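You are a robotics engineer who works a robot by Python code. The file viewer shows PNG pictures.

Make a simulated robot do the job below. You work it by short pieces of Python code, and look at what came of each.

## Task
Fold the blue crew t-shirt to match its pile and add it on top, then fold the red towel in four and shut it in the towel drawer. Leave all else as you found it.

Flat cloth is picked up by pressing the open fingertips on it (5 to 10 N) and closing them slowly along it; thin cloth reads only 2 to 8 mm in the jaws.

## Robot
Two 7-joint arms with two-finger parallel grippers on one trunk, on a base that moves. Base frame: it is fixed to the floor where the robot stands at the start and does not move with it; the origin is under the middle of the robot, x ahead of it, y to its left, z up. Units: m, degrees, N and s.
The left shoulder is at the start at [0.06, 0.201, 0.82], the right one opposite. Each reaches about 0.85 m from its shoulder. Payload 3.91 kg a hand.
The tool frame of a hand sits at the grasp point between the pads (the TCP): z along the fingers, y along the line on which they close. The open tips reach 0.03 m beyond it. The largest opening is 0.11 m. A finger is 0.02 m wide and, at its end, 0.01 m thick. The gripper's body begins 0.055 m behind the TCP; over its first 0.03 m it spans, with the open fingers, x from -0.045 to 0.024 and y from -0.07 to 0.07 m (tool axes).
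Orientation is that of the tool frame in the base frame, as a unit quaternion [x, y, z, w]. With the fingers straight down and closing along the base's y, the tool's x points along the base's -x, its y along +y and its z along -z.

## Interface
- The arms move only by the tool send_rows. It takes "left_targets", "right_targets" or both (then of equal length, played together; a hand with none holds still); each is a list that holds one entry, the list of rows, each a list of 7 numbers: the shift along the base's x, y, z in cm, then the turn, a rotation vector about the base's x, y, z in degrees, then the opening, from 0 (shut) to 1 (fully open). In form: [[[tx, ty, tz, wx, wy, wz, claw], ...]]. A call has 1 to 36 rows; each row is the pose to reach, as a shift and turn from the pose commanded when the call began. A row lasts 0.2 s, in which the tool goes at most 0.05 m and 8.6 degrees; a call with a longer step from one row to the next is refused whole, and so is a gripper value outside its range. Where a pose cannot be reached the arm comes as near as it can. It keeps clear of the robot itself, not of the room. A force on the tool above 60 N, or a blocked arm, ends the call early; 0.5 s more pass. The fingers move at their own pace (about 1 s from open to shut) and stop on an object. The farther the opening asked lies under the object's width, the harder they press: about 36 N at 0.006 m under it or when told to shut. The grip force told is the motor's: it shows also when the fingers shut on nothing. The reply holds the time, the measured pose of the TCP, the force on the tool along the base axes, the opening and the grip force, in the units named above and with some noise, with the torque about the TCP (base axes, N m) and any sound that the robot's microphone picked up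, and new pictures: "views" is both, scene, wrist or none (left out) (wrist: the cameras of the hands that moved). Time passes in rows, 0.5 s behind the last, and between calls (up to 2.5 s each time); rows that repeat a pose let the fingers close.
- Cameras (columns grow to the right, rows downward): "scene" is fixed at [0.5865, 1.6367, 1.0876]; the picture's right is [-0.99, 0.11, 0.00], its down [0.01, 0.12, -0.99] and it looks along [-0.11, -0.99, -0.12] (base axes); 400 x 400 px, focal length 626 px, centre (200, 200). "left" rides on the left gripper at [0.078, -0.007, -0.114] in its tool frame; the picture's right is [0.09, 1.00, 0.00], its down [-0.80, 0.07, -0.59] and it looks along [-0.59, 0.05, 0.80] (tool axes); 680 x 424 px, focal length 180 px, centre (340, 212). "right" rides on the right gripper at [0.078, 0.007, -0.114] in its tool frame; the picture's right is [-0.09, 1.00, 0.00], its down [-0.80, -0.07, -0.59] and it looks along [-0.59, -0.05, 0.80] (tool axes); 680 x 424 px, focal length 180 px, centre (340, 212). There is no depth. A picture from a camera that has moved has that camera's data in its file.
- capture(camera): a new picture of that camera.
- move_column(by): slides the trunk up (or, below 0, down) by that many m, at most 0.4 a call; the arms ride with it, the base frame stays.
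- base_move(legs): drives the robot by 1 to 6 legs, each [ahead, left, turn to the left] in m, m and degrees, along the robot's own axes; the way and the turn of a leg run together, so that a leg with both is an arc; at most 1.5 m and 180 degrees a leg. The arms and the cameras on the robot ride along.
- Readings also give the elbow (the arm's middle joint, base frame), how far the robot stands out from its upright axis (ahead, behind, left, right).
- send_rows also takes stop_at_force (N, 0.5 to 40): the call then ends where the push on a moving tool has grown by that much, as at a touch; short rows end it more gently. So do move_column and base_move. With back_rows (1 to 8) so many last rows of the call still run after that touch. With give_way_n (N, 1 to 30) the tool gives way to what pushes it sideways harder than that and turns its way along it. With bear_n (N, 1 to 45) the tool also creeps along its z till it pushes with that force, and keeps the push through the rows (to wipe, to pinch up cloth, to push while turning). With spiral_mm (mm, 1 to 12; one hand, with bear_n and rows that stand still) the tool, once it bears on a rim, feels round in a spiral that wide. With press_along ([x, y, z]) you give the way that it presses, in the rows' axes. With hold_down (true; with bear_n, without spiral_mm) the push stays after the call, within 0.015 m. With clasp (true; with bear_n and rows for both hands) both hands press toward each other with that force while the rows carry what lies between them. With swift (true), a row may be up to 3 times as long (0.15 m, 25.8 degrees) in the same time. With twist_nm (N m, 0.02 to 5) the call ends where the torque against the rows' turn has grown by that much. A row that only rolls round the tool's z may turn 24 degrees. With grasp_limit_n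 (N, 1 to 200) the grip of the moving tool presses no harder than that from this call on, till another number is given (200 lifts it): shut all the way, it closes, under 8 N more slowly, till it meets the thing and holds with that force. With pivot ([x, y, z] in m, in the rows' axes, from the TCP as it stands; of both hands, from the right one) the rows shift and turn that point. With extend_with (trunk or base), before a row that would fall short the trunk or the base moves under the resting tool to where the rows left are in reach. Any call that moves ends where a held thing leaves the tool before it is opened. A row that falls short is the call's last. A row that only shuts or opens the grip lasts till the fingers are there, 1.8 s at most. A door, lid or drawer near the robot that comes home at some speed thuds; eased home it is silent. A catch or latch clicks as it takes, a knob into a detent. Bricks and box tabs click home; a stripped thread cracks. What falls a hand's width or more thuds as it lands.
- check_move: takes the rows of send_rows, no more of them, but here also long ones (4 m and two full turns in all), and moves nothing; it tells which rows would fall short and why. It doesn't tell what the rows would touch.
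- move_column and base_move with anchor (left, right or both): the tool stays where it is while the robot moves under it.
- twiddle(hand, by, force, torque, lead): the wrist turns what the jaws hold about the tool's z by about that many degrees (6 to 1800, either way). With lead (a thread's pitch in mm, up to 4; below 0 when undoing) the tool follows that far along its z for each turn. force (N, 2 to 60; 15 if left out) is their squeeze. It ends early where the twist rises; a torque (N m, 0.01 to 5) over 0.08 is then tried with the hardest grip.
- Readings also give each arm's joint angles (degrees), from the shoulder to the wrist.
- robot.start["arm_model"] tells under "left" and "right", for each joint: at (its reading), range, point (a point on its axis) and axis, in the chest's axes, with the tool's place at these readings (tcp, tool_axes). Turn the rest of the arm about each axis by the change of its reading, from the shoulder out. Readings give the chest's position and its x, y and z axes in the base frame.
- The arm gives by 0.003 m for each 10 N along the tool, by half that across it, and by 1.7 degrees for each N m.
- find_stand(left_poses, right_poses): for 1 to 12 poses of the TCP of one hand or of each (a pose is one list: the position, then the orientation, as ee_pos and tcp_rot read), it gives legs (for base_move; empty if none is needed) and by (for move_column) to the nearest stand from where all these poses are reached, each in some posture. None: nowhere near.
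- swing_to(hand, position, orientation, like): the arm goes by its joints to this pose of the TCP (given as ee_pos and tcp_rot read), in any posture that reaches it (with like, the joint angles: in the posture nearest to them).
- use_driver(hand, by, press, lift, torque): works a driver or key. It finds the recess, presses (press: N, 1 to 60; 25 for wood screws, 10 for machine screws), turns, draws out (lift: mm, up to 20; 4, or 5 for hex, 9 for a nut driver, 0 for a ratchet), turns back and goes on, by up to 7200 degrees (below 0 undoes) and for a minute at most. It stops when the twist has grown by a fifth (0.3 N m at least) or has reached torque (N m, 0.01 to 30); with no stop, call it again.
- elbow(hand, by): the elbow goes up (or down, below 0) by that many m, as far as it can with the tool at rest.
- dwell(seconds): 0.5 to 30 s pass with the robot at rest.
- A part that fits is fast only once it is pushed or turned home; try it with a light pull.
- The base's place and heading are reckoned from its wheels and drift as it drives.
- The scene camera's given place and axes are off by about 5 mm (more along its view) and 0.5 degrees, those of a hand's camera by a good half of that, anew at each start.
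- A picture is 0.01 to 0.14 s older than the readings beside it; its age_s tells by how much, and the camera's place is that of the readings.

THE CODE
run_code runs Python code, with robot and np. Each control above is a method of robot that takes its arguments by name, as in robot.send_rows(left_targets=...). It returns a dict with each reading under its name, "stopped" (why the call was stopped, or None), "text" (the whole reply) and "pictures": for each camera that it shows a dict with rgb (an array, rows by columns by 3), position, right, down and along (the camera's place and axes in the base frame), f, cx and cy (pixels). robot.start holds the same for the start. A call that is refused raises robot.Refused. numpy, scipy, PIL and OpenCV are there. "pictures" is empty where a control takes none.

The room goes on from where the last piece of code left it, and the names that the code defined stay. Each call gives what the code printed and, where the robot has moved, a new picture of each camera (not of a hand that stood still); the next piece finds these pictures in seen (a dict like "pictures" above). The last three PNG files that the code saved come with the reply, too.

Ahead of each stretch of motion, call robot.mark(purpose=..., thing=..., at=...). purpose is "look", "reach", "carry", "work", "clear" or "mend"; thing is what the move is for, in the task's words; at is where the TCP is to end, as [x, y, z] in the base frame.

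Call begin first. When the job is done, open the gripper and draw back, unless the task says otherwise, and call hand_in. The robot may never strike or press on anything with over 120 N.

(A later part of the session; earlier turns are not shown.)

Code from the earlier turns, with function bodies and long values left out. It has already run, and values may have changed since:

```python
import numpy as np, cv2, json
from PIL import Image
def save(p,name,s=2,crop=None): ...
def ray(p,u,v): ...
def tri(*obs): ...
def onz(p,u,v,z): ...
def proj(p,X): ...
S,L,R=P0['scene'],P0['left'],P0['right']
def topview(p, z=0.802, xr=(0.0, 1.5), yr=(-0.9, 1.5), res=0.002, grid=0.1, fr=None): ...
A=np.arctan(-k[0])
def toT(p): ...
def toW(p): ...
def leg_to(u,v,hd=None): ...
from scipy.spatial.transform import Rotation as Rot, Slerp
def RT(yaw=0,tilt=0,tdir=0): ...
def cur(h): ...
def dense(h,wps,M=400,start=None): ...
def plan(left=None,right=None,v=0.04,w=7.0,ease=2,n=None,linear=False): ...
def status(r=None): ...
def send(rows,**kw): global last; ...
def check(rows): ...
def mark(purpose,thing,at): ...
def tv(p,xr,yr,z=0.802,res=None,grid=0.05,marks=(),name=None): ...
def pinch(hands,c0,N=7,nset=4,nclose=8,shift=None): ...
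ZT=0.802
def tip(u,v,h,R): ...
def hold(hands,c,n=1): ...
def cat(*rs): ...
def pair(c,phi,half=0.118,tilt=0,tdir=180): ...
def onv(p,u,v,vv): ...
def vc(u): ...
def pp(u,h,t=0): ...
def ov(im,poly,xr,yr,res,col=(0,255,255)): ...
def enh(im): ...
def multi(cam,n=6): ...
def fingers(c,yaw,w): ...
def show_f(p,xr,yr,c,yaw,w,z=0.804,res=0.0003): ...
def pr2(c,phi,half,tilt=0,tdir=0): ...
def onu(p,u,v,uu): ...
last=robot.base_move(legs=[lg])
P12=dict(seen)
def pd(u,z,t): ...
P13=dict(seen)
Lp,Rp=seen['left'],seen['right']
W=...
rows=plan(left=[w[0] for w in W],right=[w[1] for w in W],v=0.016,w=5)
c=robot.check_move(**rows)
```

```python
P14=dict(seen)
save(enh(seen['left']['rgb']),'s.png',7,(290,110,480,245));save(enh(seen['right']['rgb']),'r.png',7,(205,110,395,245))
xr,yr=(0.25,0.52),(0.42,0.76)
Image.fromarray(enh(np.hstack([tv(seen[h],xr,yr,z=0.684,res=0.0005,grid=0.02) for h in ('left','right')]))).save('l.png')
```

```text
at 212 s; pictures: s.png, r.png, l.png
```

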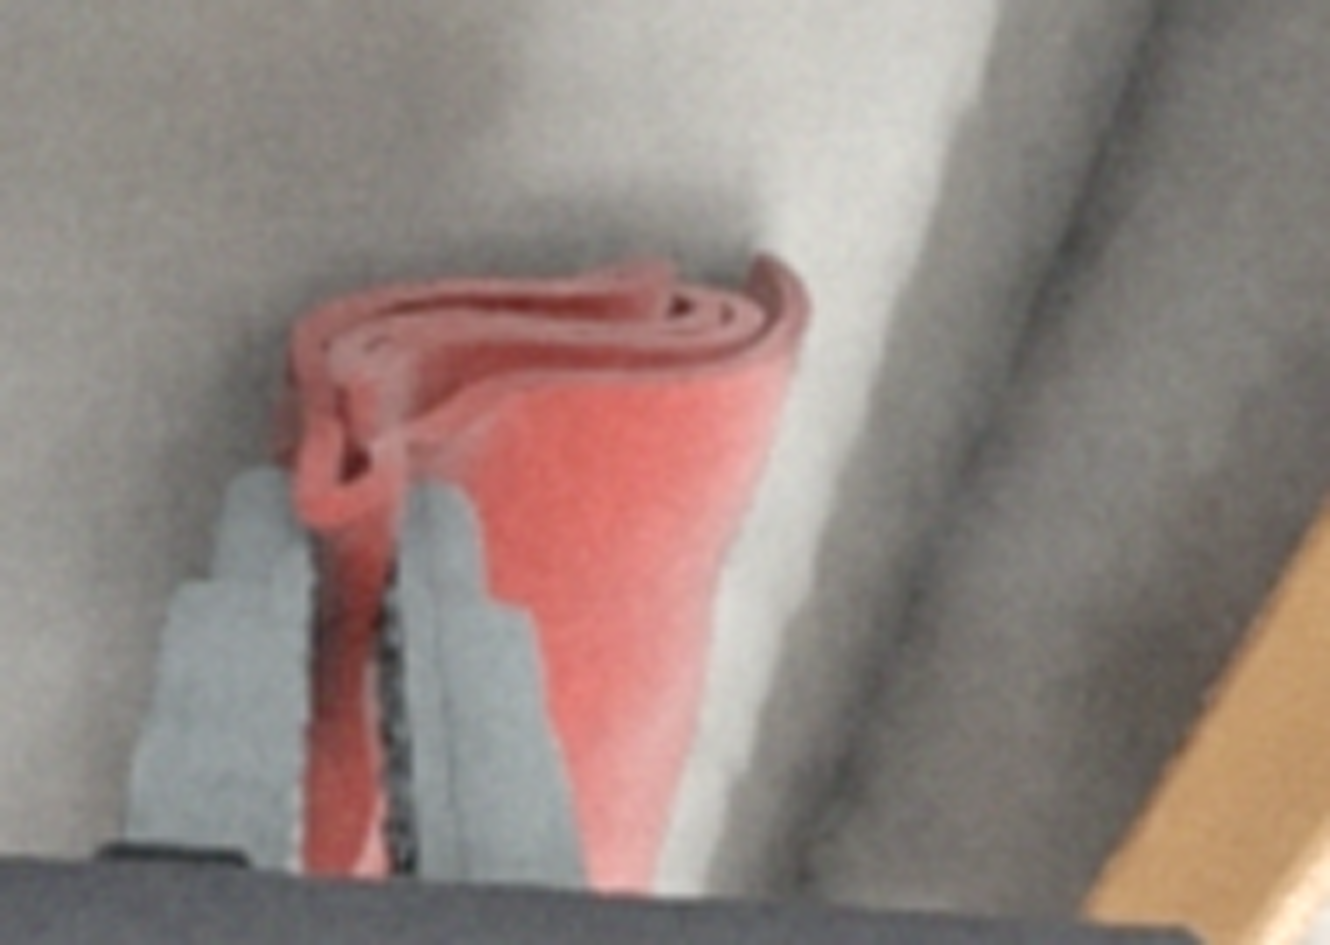

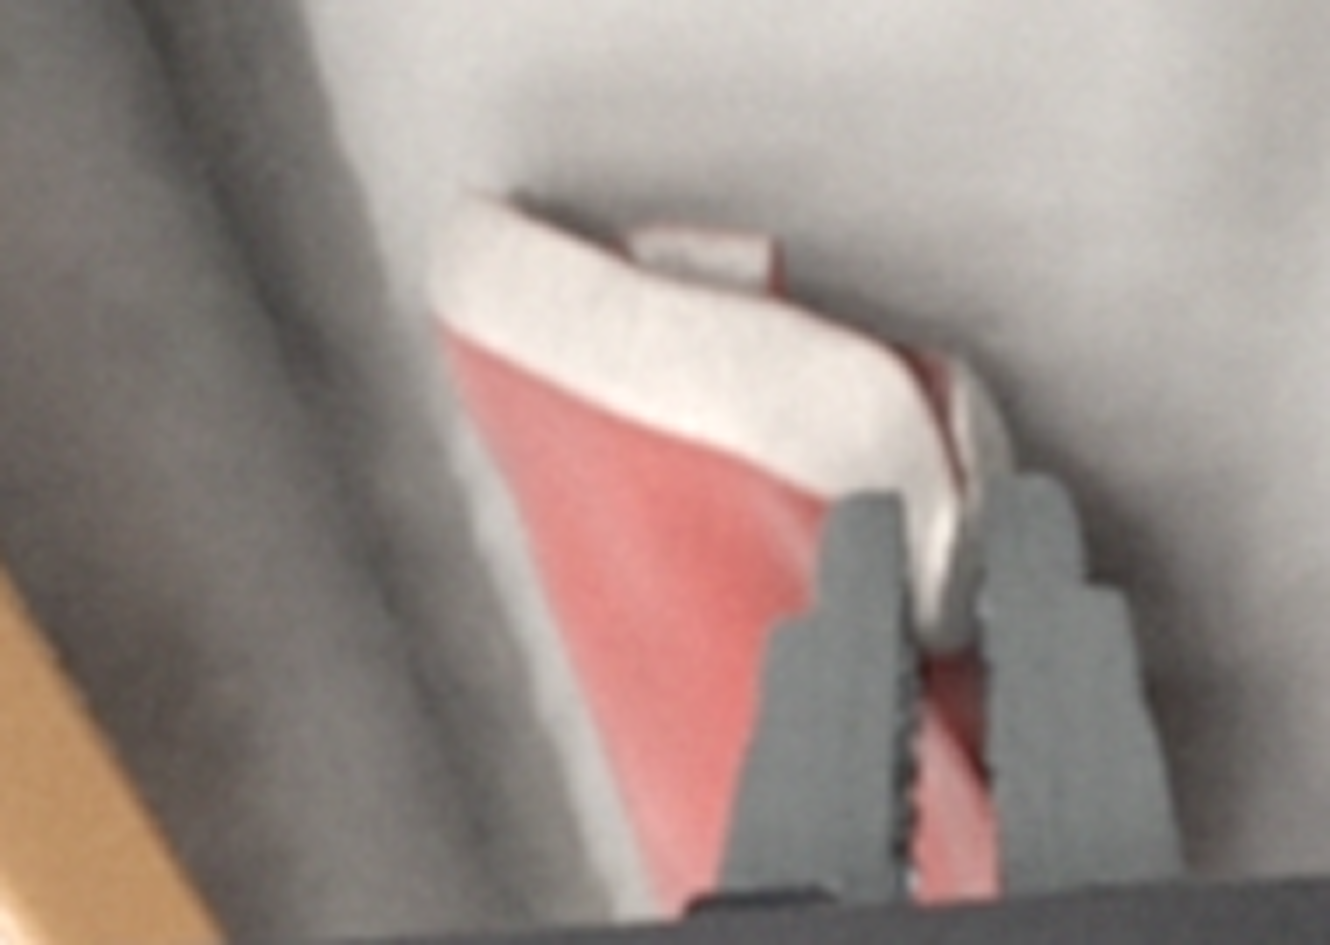

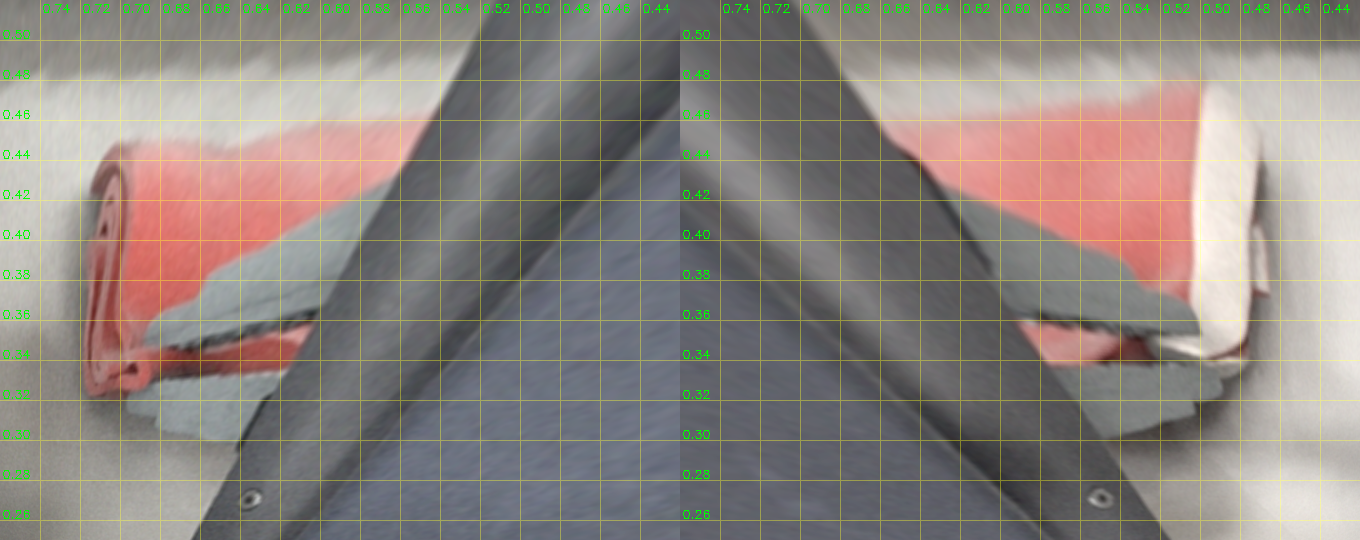

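```python
W=[pd(0.305,0.699,31),pd(0.285,0.698,22),pd(0.265,0.698,12)]
rows=plan(left=[w[0] for w in W],right=[w[1] for w in W],v=0.012,w=4)
c=robot.check_move(**rows);print(len(rows['left_targets'][0]),c['text'])
if 'every row' in c['text']:
    mark('mend','red towel',W[-1][0][0])
    send(rows);status()
```

```text
10 every row is in reach
left T [0.2554 0.6898 0.7282] x [-0.04  1.    0.  ] z [ 0.21  0.01 -0.98] F [ 0.2 -0.5  0.5] w 0.0081 g 17.6 q [-12.8, 72.6, -20.3, 103.6, 14.6, -5.2, -102.1] elb [0.17 0.69 1.24]
right T [0.2624 0.4882 0.7276] x [ 0.03 -1.    0.  ] z [ 0.2   0.   -0.98] F [ 0.3  0.9 -0.6] w 0.0078 g 32.0 q [-34.9, 81.2, -23.7, 98.9, -31.0, 1.1, -26.2] elb [0.15 0.48 1.23]
base [-0.184  0.486] 5.3 chest z 1.1197 stopped None
  > left joints allow a turn about the tool's z of: [160.0, -360.0]
  > right joints allow a turn about the tool's z of: [360.0, -190.0]
at 215 s; pictures: scene, right, left
```

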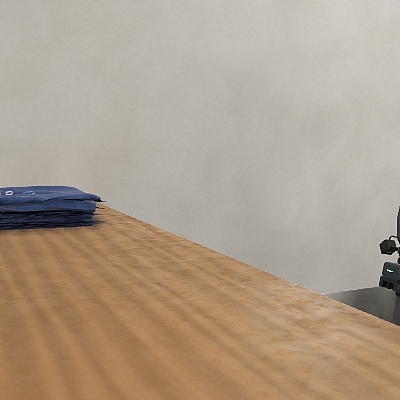

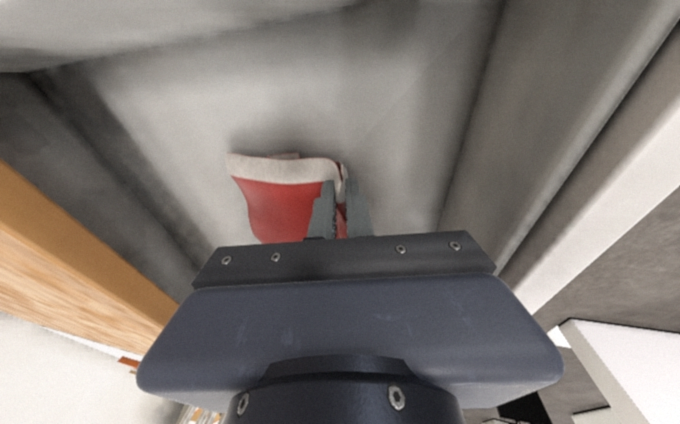

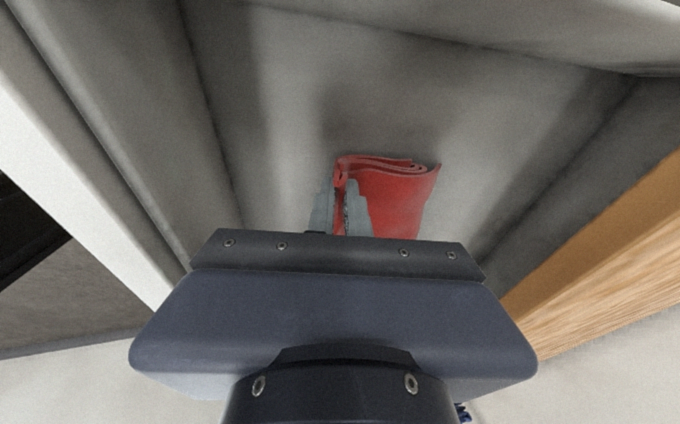

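```python
P15=dict(seen)
save(enh(seen['left']['rgb']),'s.png',7,(290,110,480,245));save(enh(seen['right']['rgb']),'r.png',7,(205,110,395,245))
xr,yr=(0.2,0.47),(0.42,0.76)
Image.fromarray(enh(np.hstack([tv(seen[h],xr,yr,z=0.684,res=0.0005,grid=0.02) for h in ('left','right')]))).save('l.png')
```

```text
at 215 s; pictures: s.png, r.png, l.png
```

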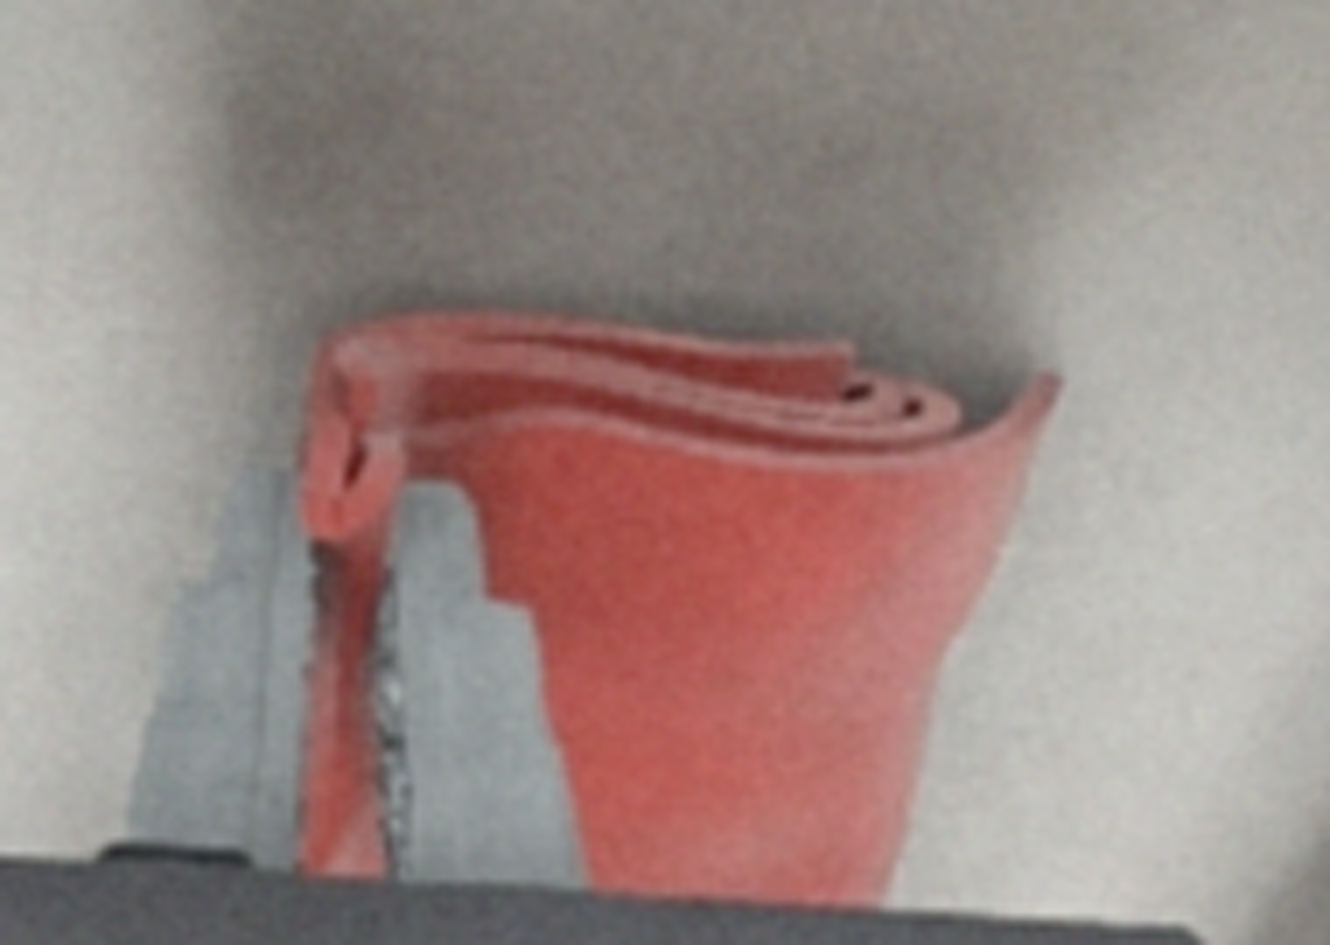

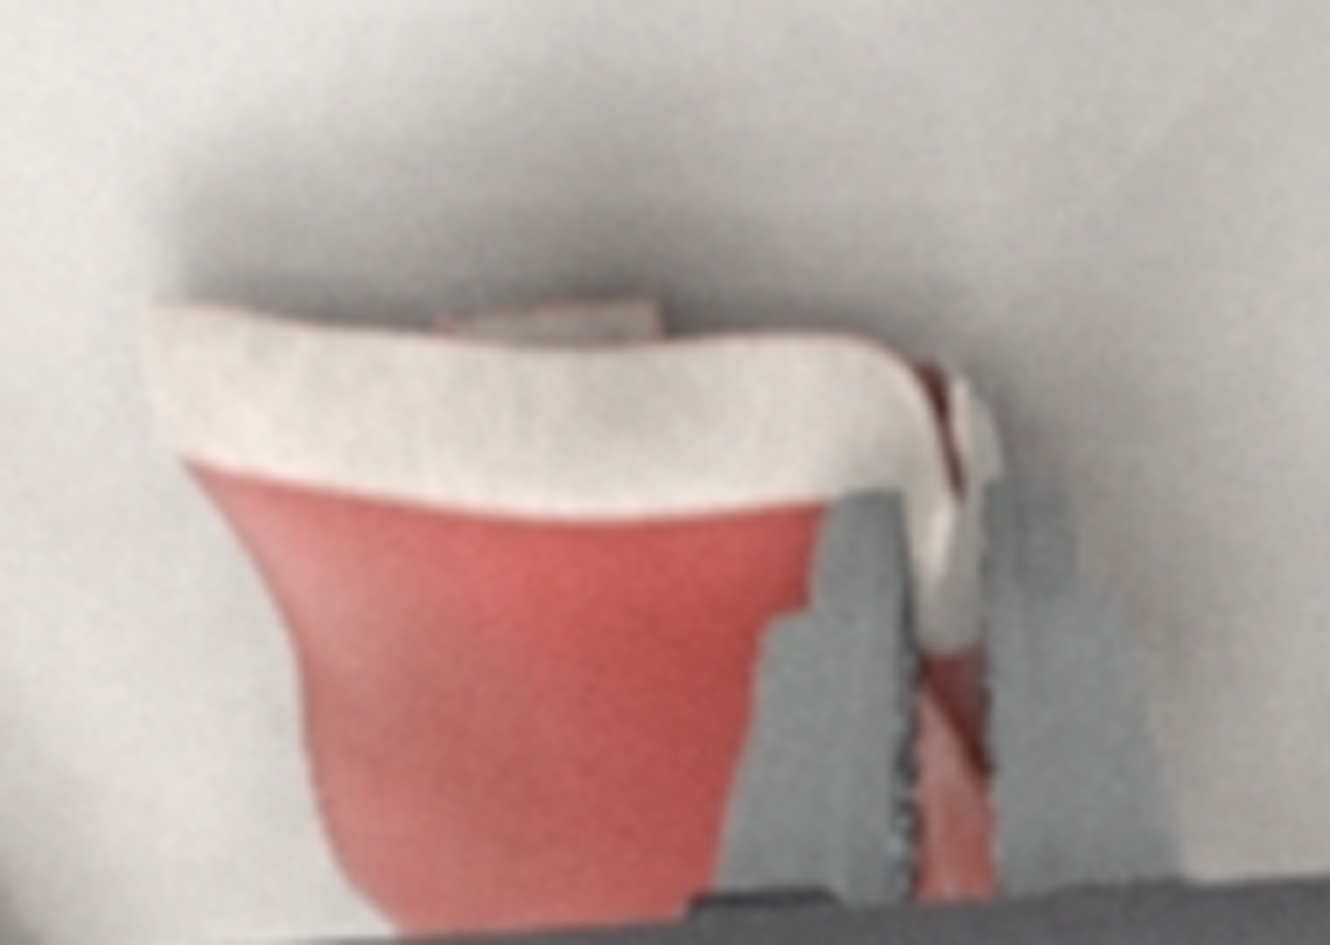

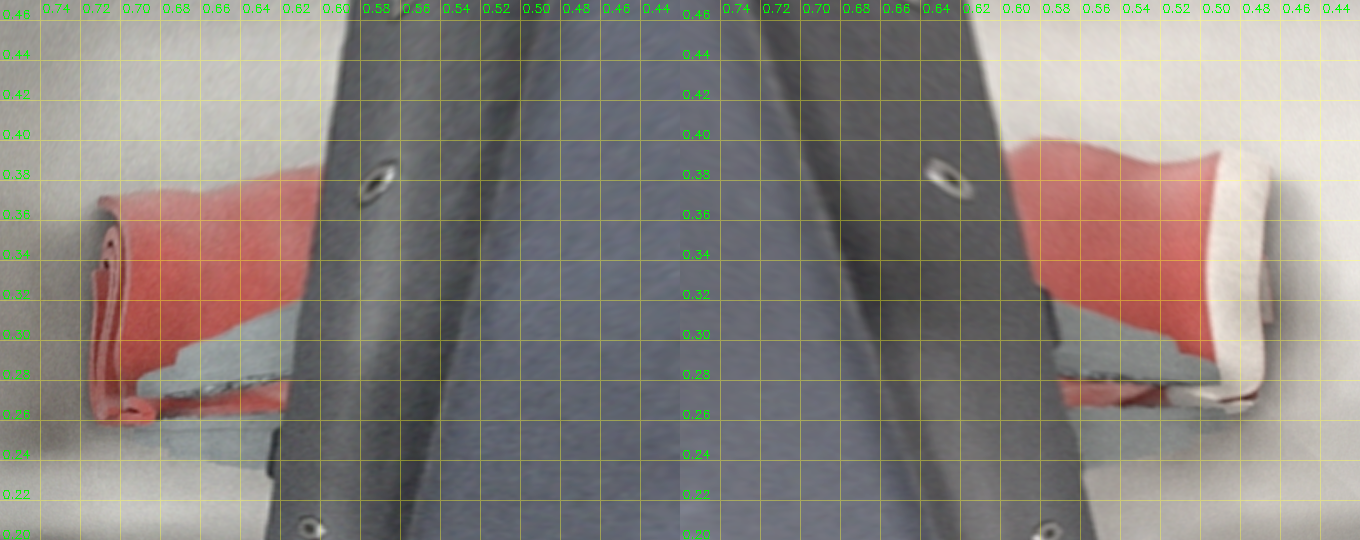

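```python
def campose(h,pos,R):
    p=dict(P15[h]);Rm=R.as_matrix()
    R0=Rot.from_quat(last[h+'_tcp_rot']).as_matrix();p0=np.array(last[h+'_ee_pos'])
    p['position']=toW(pos)+Rm@R0.T@(np.array(P15[h]['position'])-p0)
    for k in ('right','down','along'): p[k]=Rm@R0.T@np.array(P15[h][k])
    return p
Lc=campose('left',[0.6956,0.5599,1.0294],RT(-57.6));Rc=campose('right',[0.8032,0.3905,1.0277],RT(122.4))
for n,c,a,b in [('near outer',Lc,(331.5,129),(229,275)),('far outer',Lc,(353.5,137),(219,291)),('far stripe',Rc,(310,131),(78,260))]:
    x,e=tri((c,*a),(S,*b));print(n,toT(x).round(3),e)
```

```text
near outer [0.676 0.568 0.868] [0.0037, 0.0037]
far outer [0.705 0.579 0.853] [0.0027, 0.0027]
far stripe [0.852 0.392 0.873] [0.0029, 0.0029]
at 215 s; pictures: none, as the robot has not moved
```

```python
W=[pd(0.272,0.76,4),pd(0.268,0.825,-10),pd(0.252,0.845,-23)]
rows=plan(left=[w[0] for w in W],right=[w[1] for w in W],v=0.02,w=5)
c=robot.check_move(**rows);print(len(rows['left_targets'][0]),c['text'])
if 'every row' in c['text']:
    mark('mend','red towel',W[-1][0][0])
    send(rows);status()
```

```text
12 every row is in reach
left T [0.261  0.6889 0.8721] x [-0.03  1.   -0.  ] z [-0.39 -0.01 -0.92] F [ 0.1 -0.3 -0.6] w 0.0074 g 14.6 q [-23.5, 64.1, -32.7, 83.3, 10.8, 62.9, -95.9] elb [0.14 0.66 1.3 ]
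right T [0.2665 0.4889 0.8723] x [ 0.03 -1.   -0.  ] z [-0.39 -0.01 -0.92] F [ 0.6  1.  -0.7] w 0.0078 g 32.4 q [-10.4, 64.3, 7.3, 81.0, -18.8, 64.0, -54.2] elb [0.19 0.32 1.28]
base [-0.184  0.486] 5.3 chest z 1.12 stopped None
  > left joints allow a turn about the tool's z of: [120.0, -300.0]
  > right joints allow a turn about the tool's z of: [280.0, -140.0]
at 218 s; pictures: scene, right, left
```

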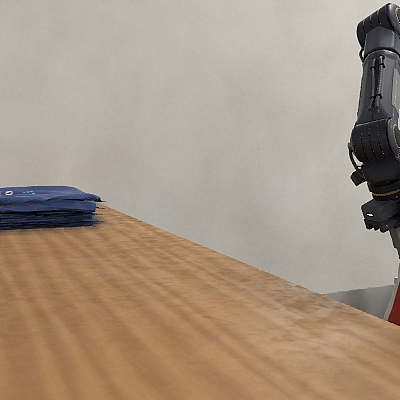

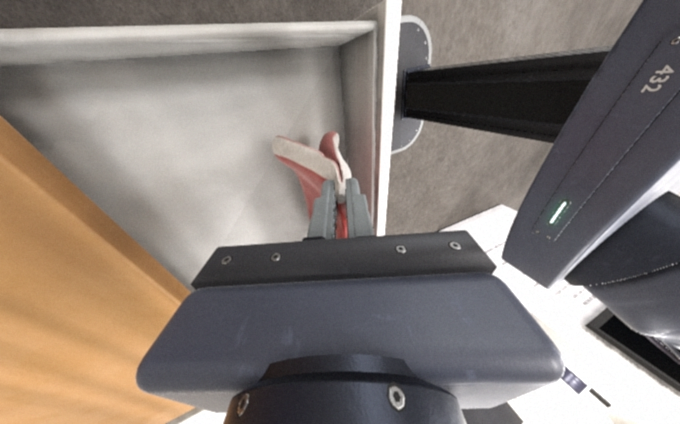

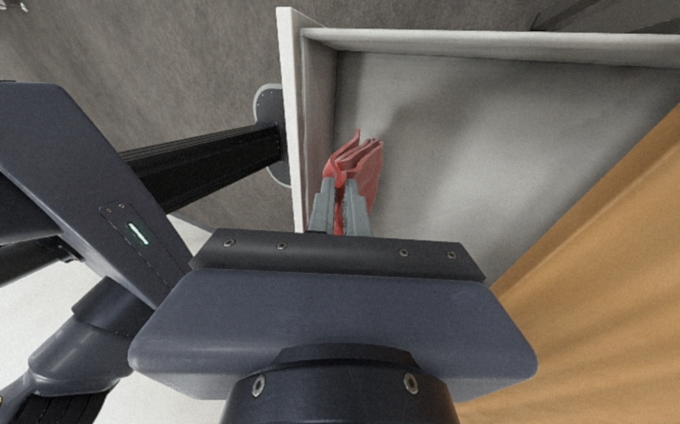

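```python
P16=dict(seen)
save(enh(seen['left']['rgb']),'s.png',7,(250,100,440,245));save(enh(seen['right']['rgb']),'r.png',7,(250,100,440,245))
```

```text
at 218 s; pictures: s.png, r.png
```

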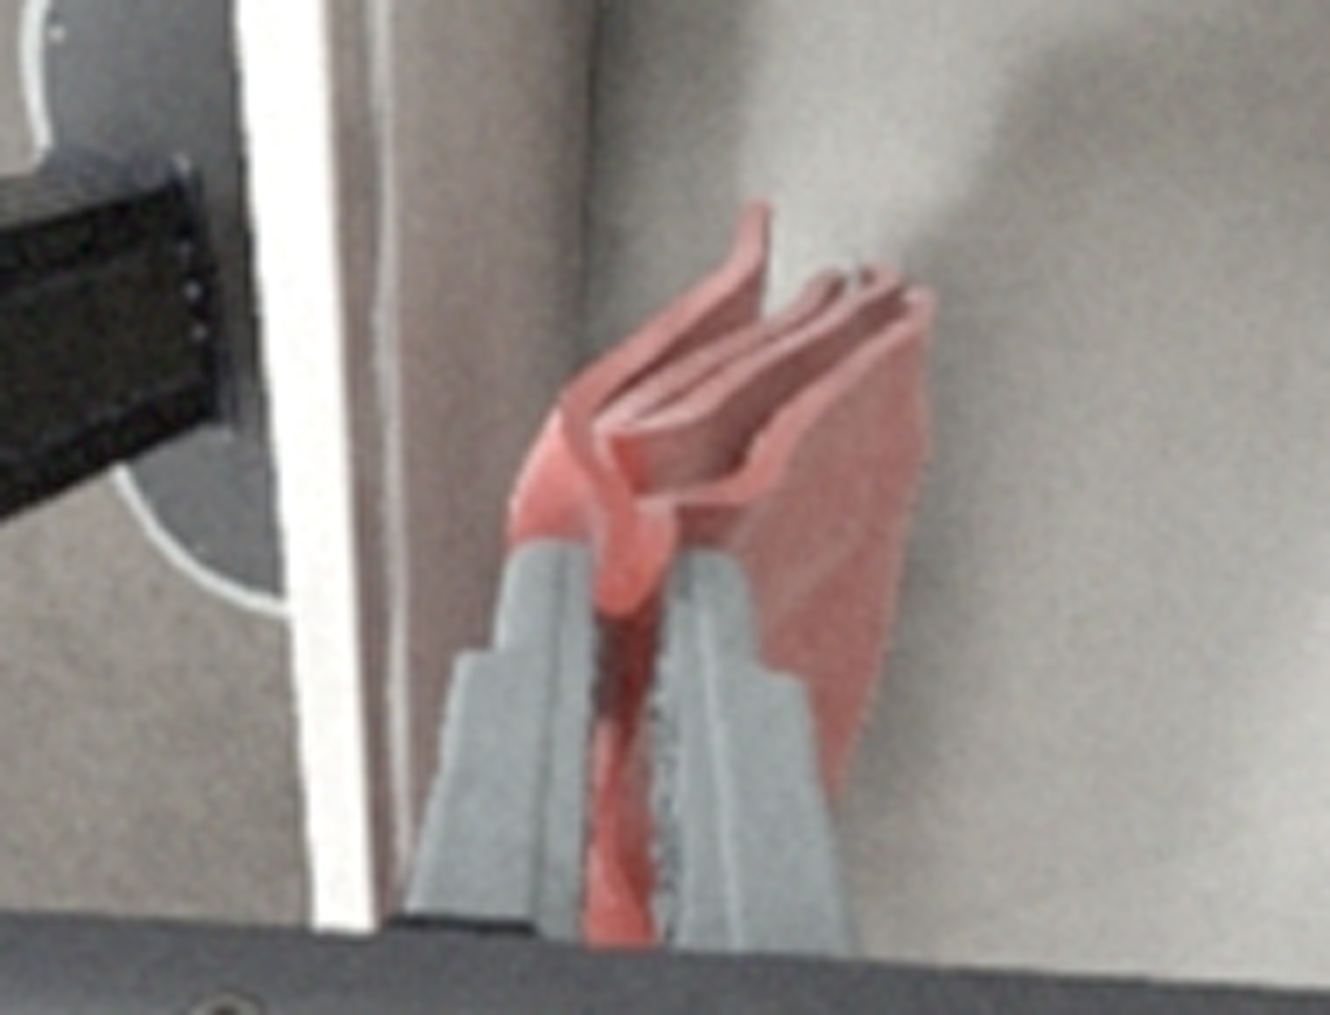

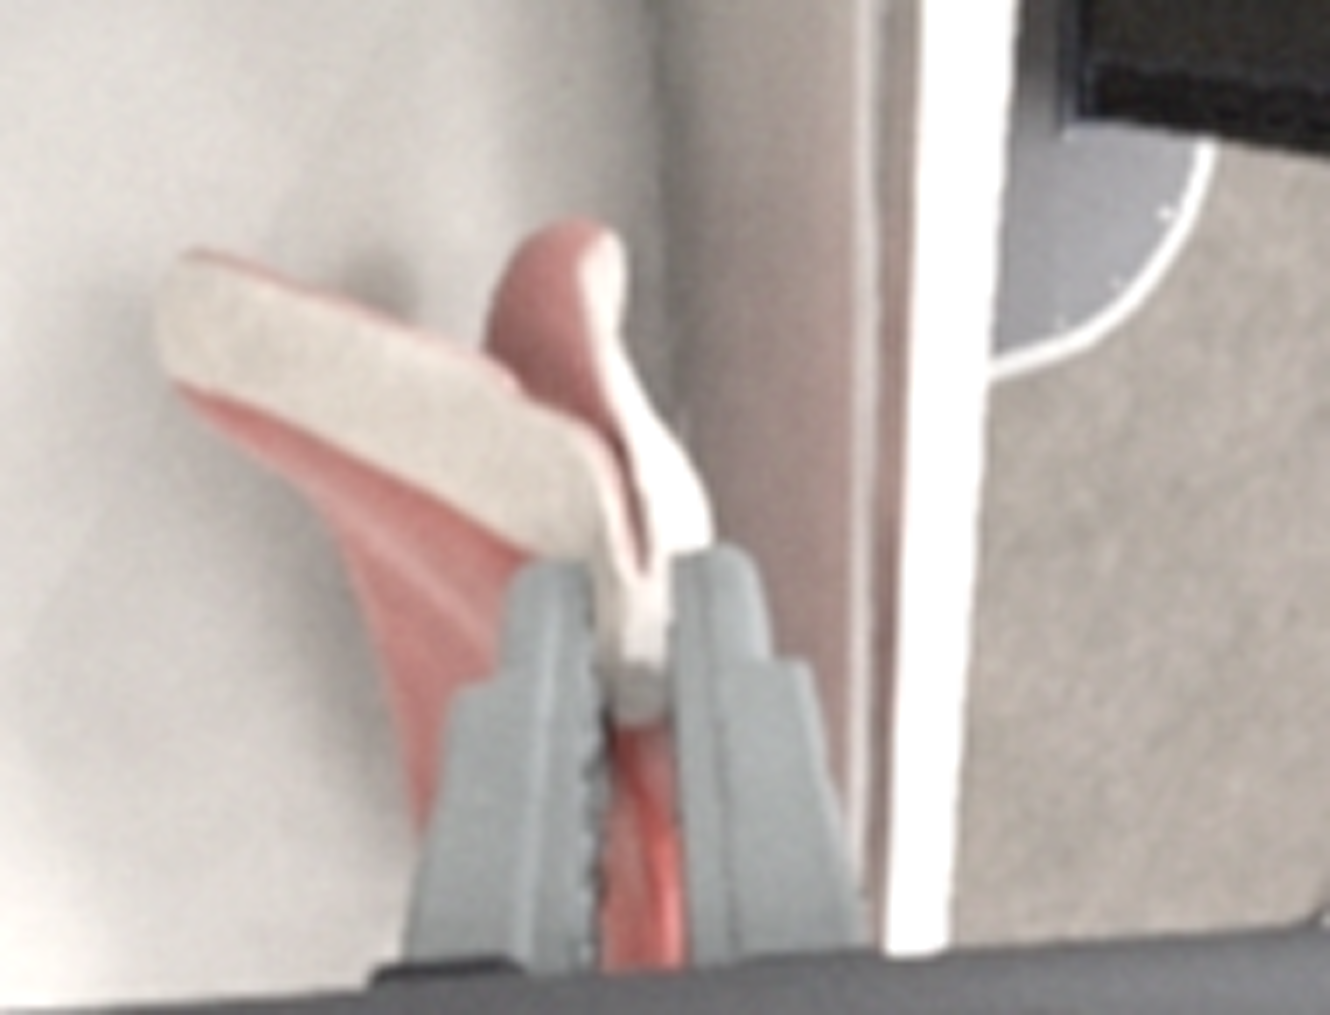

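```python
def at_dist(p,u,v,c,dist):
    o,d=ray(p,u,v);o=toT(o);d=toT(d);oc=o-c
    b=oc@d;t=-b+np.sqrt(b*b-oc@oc+dist**2);return (o+t*d).round(3)
def tips(h):
    p,Rq=cur(h);return p+0.03*(Rot.from_euler('z',-A)*Rq).as_matrix()[:,2]
tl,tr=tips('left'),tips('right');print(tl,tr)
for n,q,dd in [('near outer',(765,205),.132),('inner1',(835,275),.14),('inner2',(880,270),.14),('far outer',(925,292),.145)]: print(n,at_dist(seen['left'],250+q[0]/7,100+q[1]/7,tl,dd))
for n,q,dd in [('far',(190,255),.128),('near',(575,220),.128)]: print(n,at_dist(seen['right'],250+q[0]/7,100+q[1]/7,tr,dd))
```

```text
[0.24936754 0.68851504 0.84446825] [0.25474072 0.48853093 0.84470161]
near outer [0.222 0.712 0.718]
inner1 [0.236 0.699 0.706]
inner2 [0.245 0.702 0.705]
far outer [0.254 0.699 0.7  ]
far [0.288 0.465 0.724]
near [0.214 0.469 0.725]
at 218 s; pictures: none, as the robot has not moved
```

```python
def sub(p,c,r=14,s=12): 
    im=enh(p['rgb']);im=cv2.copyMakeBorder(im,r,r,r,r,cv2.BORDER_CONSTANT);x,y=c
    im=im[y:y+2*r,x:x+2*r].astype(np.float32);im=(im-im.min())/(im.max()-im.min())*255
    return cv2.resize(im.astype(np.uint8),None,fx=s,fy=s,interpolation=cv2.INTER_CUBIC)
obs=[(P12['left'],(273,2)),(P13['left'],(222,6)),(P16['left'],(340,52)),(P12['right'],(408,94)),(P16['right'],(340,45)),(P12['left'],(281,204))]
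Image.fromarray(np.vstack([np.hstack([sub(*o) for o in obs[:3]]),np.hstack([sub(*o) for o in obs[3:]])])).save('l.png')
for o in (obs[:3],obs[3:]):
    x,e=tri(*[(p,*c) for p,c in o]);print(toT(x).round(4),e)
```

```text
[0.1603 0.796  0.6661] [0.0004, 0.0011, 0.0009]
[0.1788 0.3769 0.6853] [0.004, 0.0031, 0.0034]
at 218 s; pictures: l.png
```

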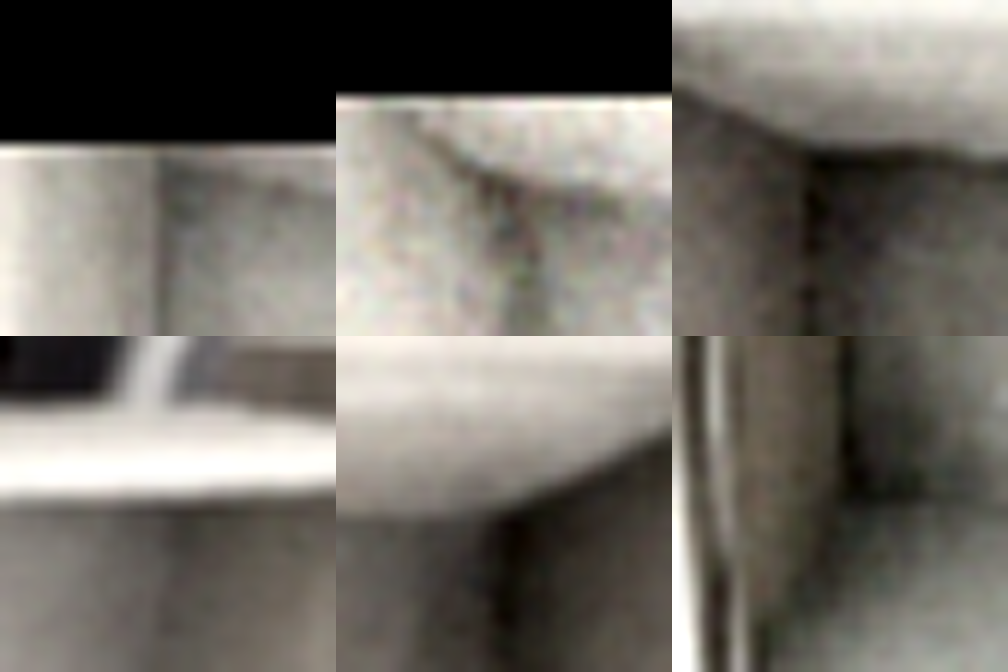

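```python
obs=[(P12['left'],(272.3,1.3)),(P13['left'],(221.7,7.8)),(P16['left'],(337.7,50.9))]
x,e=tri(*[(p,*c) for p,c in obs]);print(toT(x).round(4),e)
# profiles across the wall/floor junction, mapped at several floor heights
def prof(p,z,v0,v1,ur=(0.14,0.21)):
    im=tv(p,ur,(v0,v1),z=z,res=0.0005,grid=0).astype(float).mean(2).mean(1)
    us=ur[1]-np.arange(len(im))*0.0005
    return us,im
import matplotlib;matplotlib.use('Agg');import matplotlib.pyplot as plt
fig,ax=plt.subplots(2,3,figsize=(15,8))
for j,z in enumerate((0.66,0.67,0.68)):
    for i,(h,v0,v1) in enumerate((('left',0.72,0.77),('right',0.40,0.45))):
        for n,P in (('12',P12),('13',P13),('14',P14),('15',P15),('16',P16)):
            us,im=prof(P[h],z,v0,v1);ax[i,j].plot(us,im/np.median(im),label=n)
        ax[i,j].set_title(f'{h} z={z}');ax[i,j].set_ylim(0.5,1.5);ax[i,j].grid()
ax[0,0].legend();plt.tight_layout();plt.savefig('l.png',dpi=90)
```

```text
[0.1624 0.7946 0.6772] [0.0006, 0.0007, 0.0006]
Traceback (most recent call last):
  File "code86", line 9, in <module>
    import matplotlib;matplotlib.use('Agg');import matplotlib.pyplot as plt
    ^^^^^^^^^^^^^^^^^
ModuleNotFoundError: No module named 'matplotlib'
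at 218 s; pictures: none, as the robot has not moved
```

```python
rowsI=[]
for z in (0.66,0.67,0.68):
    ims=[]
    for h,v0,v1 in (('left',0.72,0.77),('right',0.40,0.45)):
        for P in (P12,P13,P14,P15,P16):
            us,im=prof(P[h],z,v0,v1)
            im=np.clip((im/np.median(im)-0.6)/0.7,0,1)*255
            ims.append(np.repeat(np.repeat(im[:,None],80,1),2,0))
        ims.append(np.zeros_like(ims[0][:,:10]))
    rowsI.append(np.vstack([np.hstack(ims),np.zeros((6,820))]))
Image.fromarray(np.vstack(rowsI).astype(np.uint8)).save('l.png')
```

```text
code87:8: RuntimeWarning: divide by zero encountered in divide
  im=np.clip((im/np.median(im)-0.6)/0.7,0,1)*255
code87:8: RuntimeWarning: invalid value encountered in divide
  im=np.clip((im/np.median(im)-0.6)/0.7,0,1)*255
code87:12: RuntimeWarning: invalid value encountered in cast
  Image.fromarray(np.vstack(rowsI).astype(np.uint8)).save('l.png')
at 218 s; pictures: l.png
```

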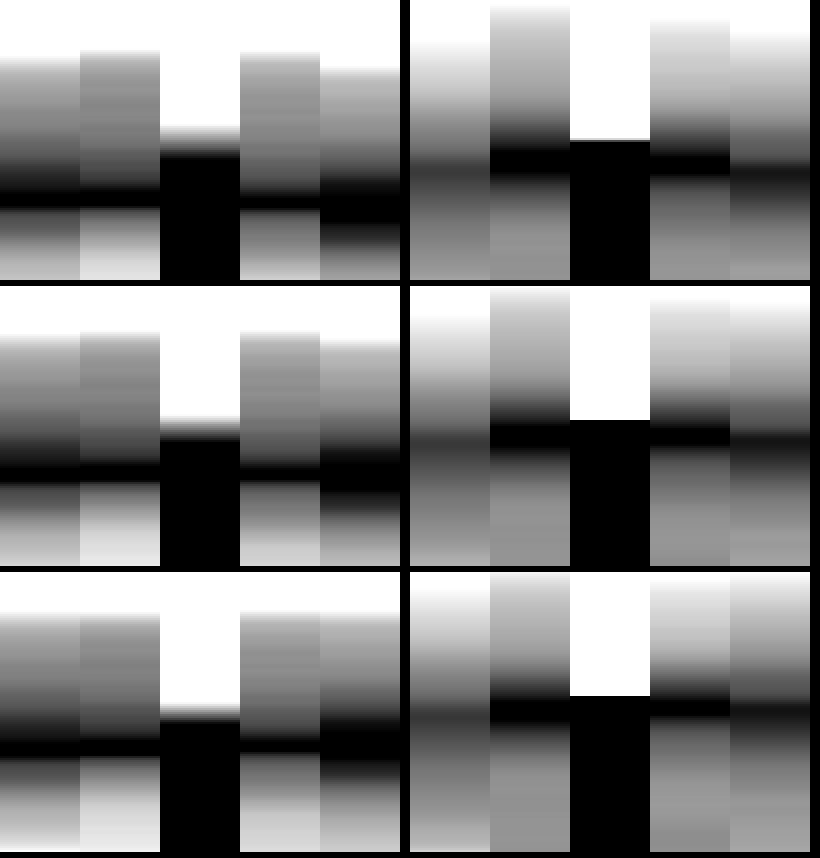

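```python
W=[pd(0.230,0.82,-30),pd(0.226,0.797,-33),pd(0.255,0.791,-31),pd(0.295,0.778,-23)]
rows=plan(left=[w[0] for w in W],right=[w[1] for w in W],v=0.012,w=4)
c=robot.check_move(**rows);print(len(rows['left_targets'][0]),c['text'])
if 'every row' in c['text']:
    mark('mend','red towel',W[-1][0][0])
    send(rows);status()
```

```text
13 every row is in reach
left T [0.3024 0.692  0.8055] x [-0.04  1.   -0.  ] z [-0.39 -0.02 -0.92] F [ 0.2 -0.2 -0.3] w 0.007 g 13.9 q [-16.8, 76.2, -30.6, 68.2, 11.9, 64.4, -95.2] elb [0.17 0.66 1.23]
right T [0.3099 0.4902 0.8056] x [ 0.03 -1.   -0.  ] z [-0.4  -0.01 -0.92] F [ 0.1  0.9 -0.7] w 0.0081 g 32.2 q [-7.7, 76.9, 6.0, 65.6, -20.0, 65.9, -58.9] elb [0.22 0.34 1.21]
base [-0.184  0.486] 5.3 chest z 1.1208 stopped None
  > left joints allow a turn about the tool's z of: [110.0, -290.0]
  > right joints allow a turn about the tool's z of: [270.0, -130.0]
at 222 s; pictures: scene, right, left
```

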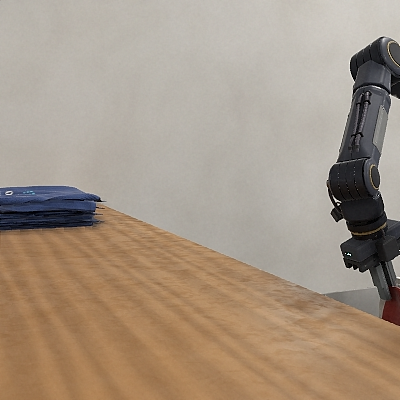

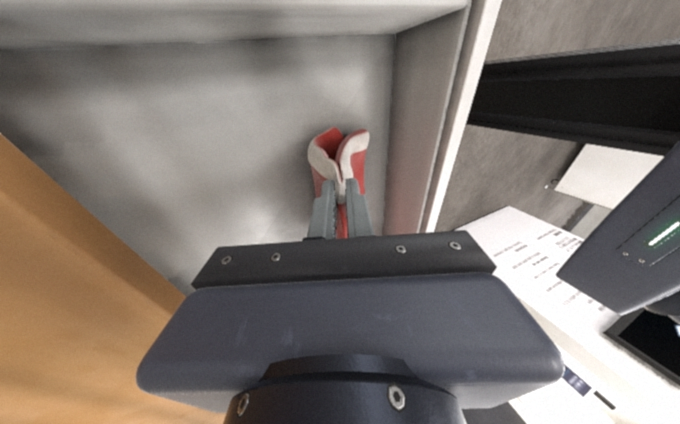

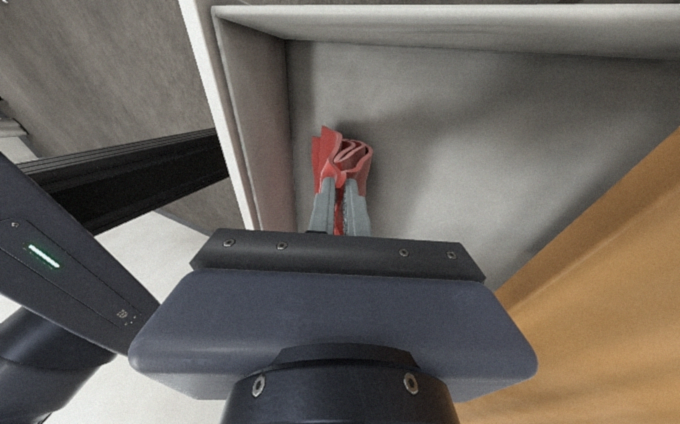

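```python
P17=dict(seen)
save(enh(seen['left']['rgb']),'s.png',7,(250,100,440,245));save(enh(seen['right']['rgb']),'r.png',7,(250,100,440,245))
```

```text
at 222 s; pictures: s.png, r.png
```

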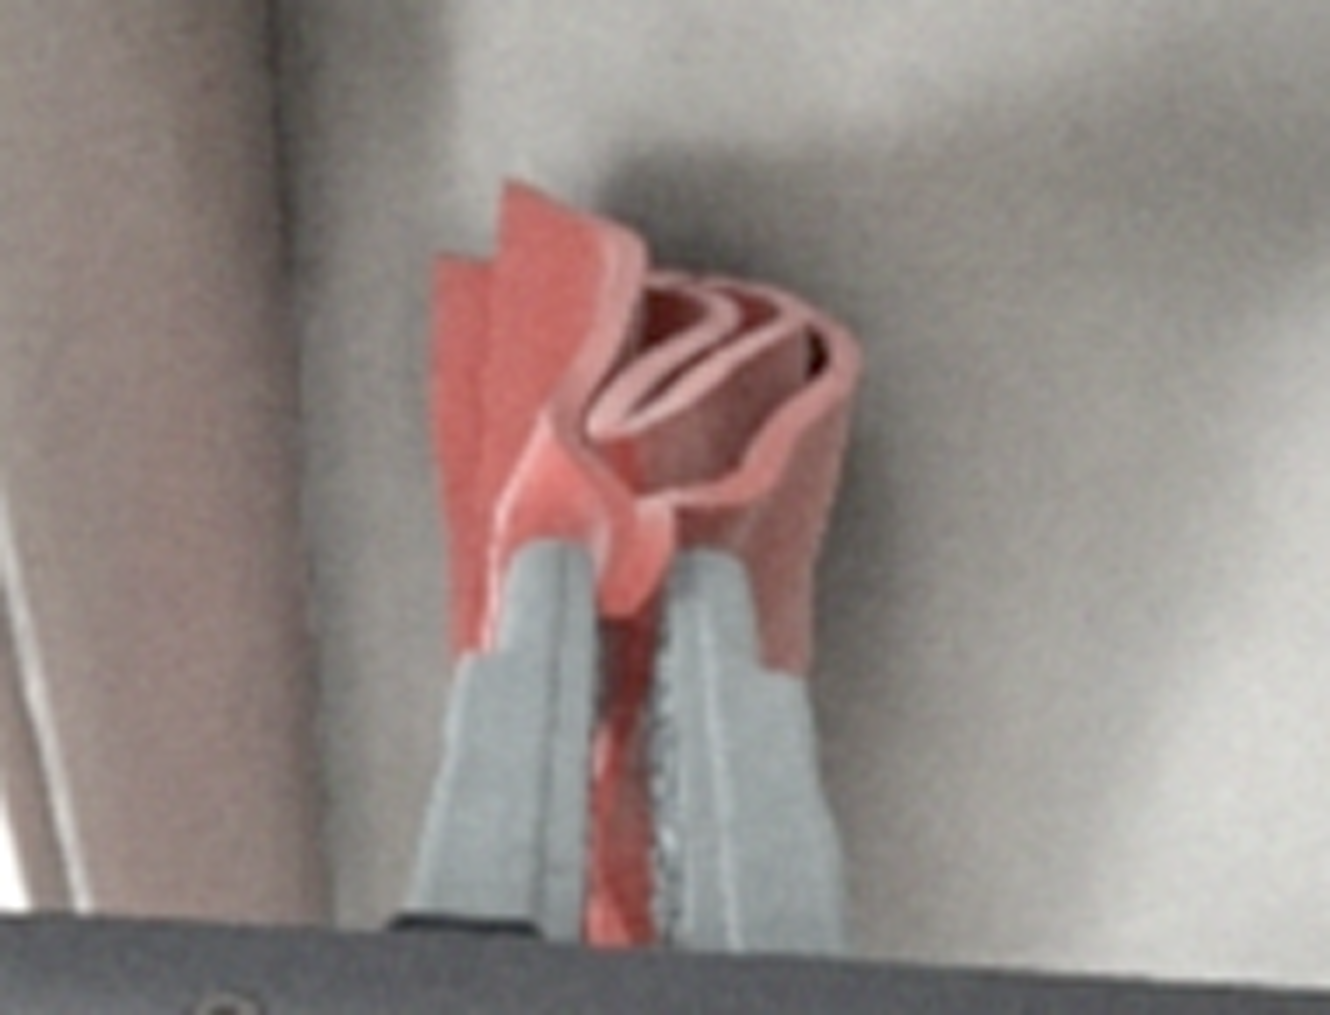

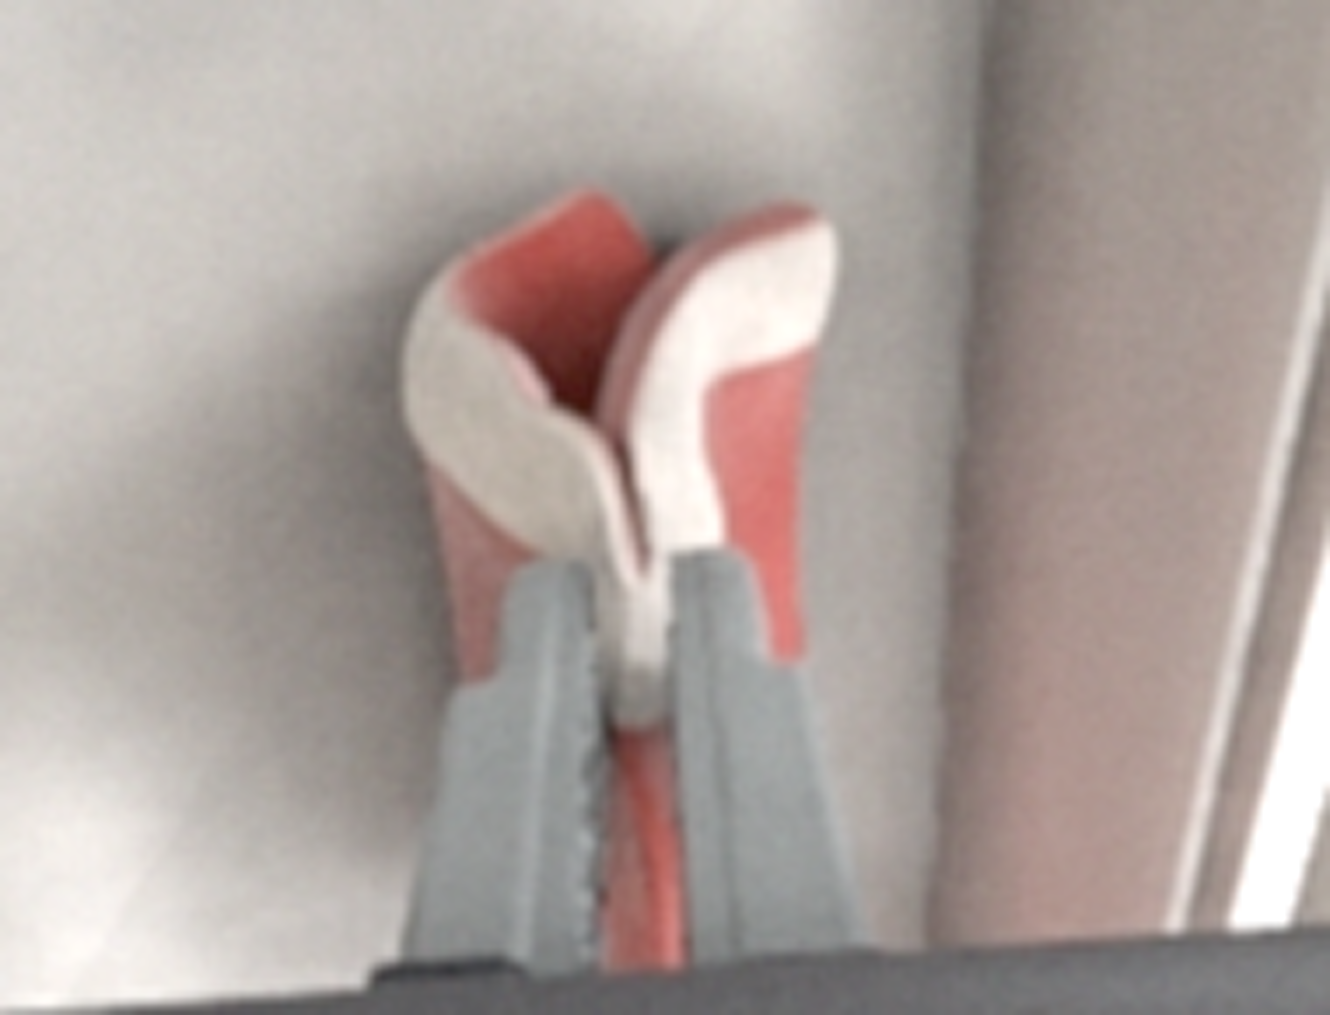

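```python
W=[pd(0.335,0.755,-14),pd(0.358,0.725,-7),pd(0.369,0.696,-2)]
rows=plan(left=[w[0] for w in W],right=[w[1] for w in W],v=0.012,w=4)
c=robot.check_move(**rows);print(len(rows['left_targets'][0]),c['text'])
if 'every row' in c['text']:
    mark('mend','red towel',W[-1][0][0])
    send(rows);status()
```

```text
12 every row is in reach
left T [0.3671 0.6933 0.7265] x [-0.03  1.   -0.  ] z [-0.04 -0.   -1.  ] F [ 0.3 -0.1  1.1] w 0.0067 g 11.6 q [-13.5, 83.6, -29.0, 64.7, 14.7, 38.9, -96.7] elb [0.19 0.66 1.18]
right T [0.3735 0.4925 0.7262] x [ 0.03 -1.    0.  ] z [-0.03 -0.01 -1.  ] F [0.4 0.7 0.9] w 0.0078 g 31.9 q [-9.8, 84.2, -1.3, 63.0, -28.3, 41.3, -53.4] elb [0.22 0.37 1.17]
base [-0.184  0.486] 5.3 chest z 1.1199 stopped None
  > left joints allow a turn about the tool's z of: [110.0, -290.0]
  > right joints allow a turn about the tool's z of: [270.0, -130.0]
at 224 s; pictures: scene, right, left
```

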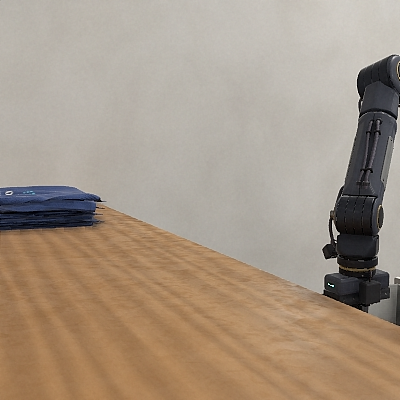

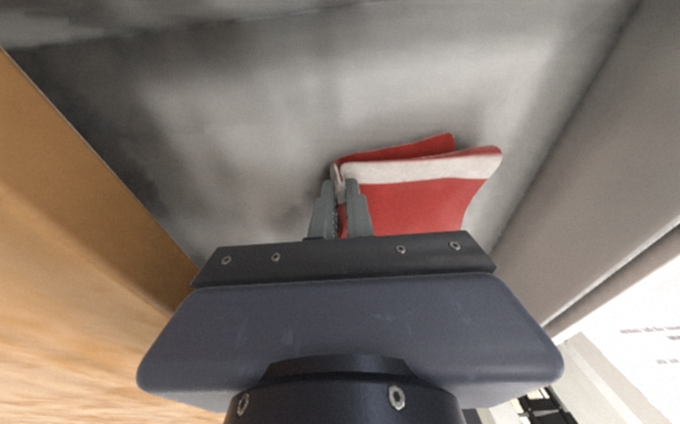

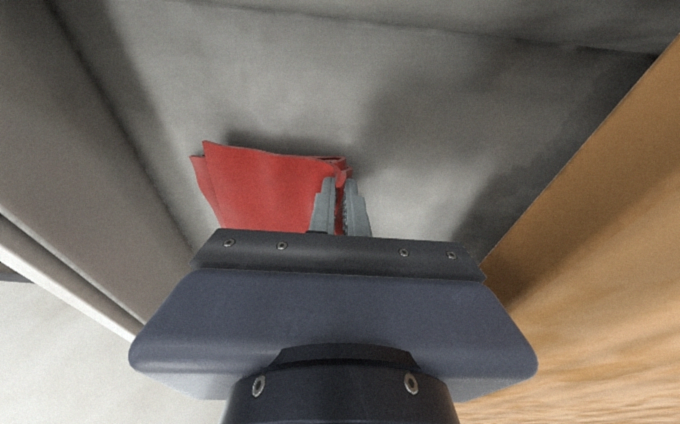

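```python
P18=dict(seen)
save(enh(seen['left']['rgb']),'s.png',7,(200,110,390,245));save(enh(seen['right']['rgb']),'r.png',7,(295,110,485,245))
xr,yr=(0.18,0.45),(0.42,0.76)
Image.fromarray(enh(np.hstack([tv(seen[h],xr,yr,z=0.684,res=0.0005,grid=0.02) for h in ('left','right')]))).save('l.png')
```

```text
at 224 s; pictures: s.png, r.png, l.png
```

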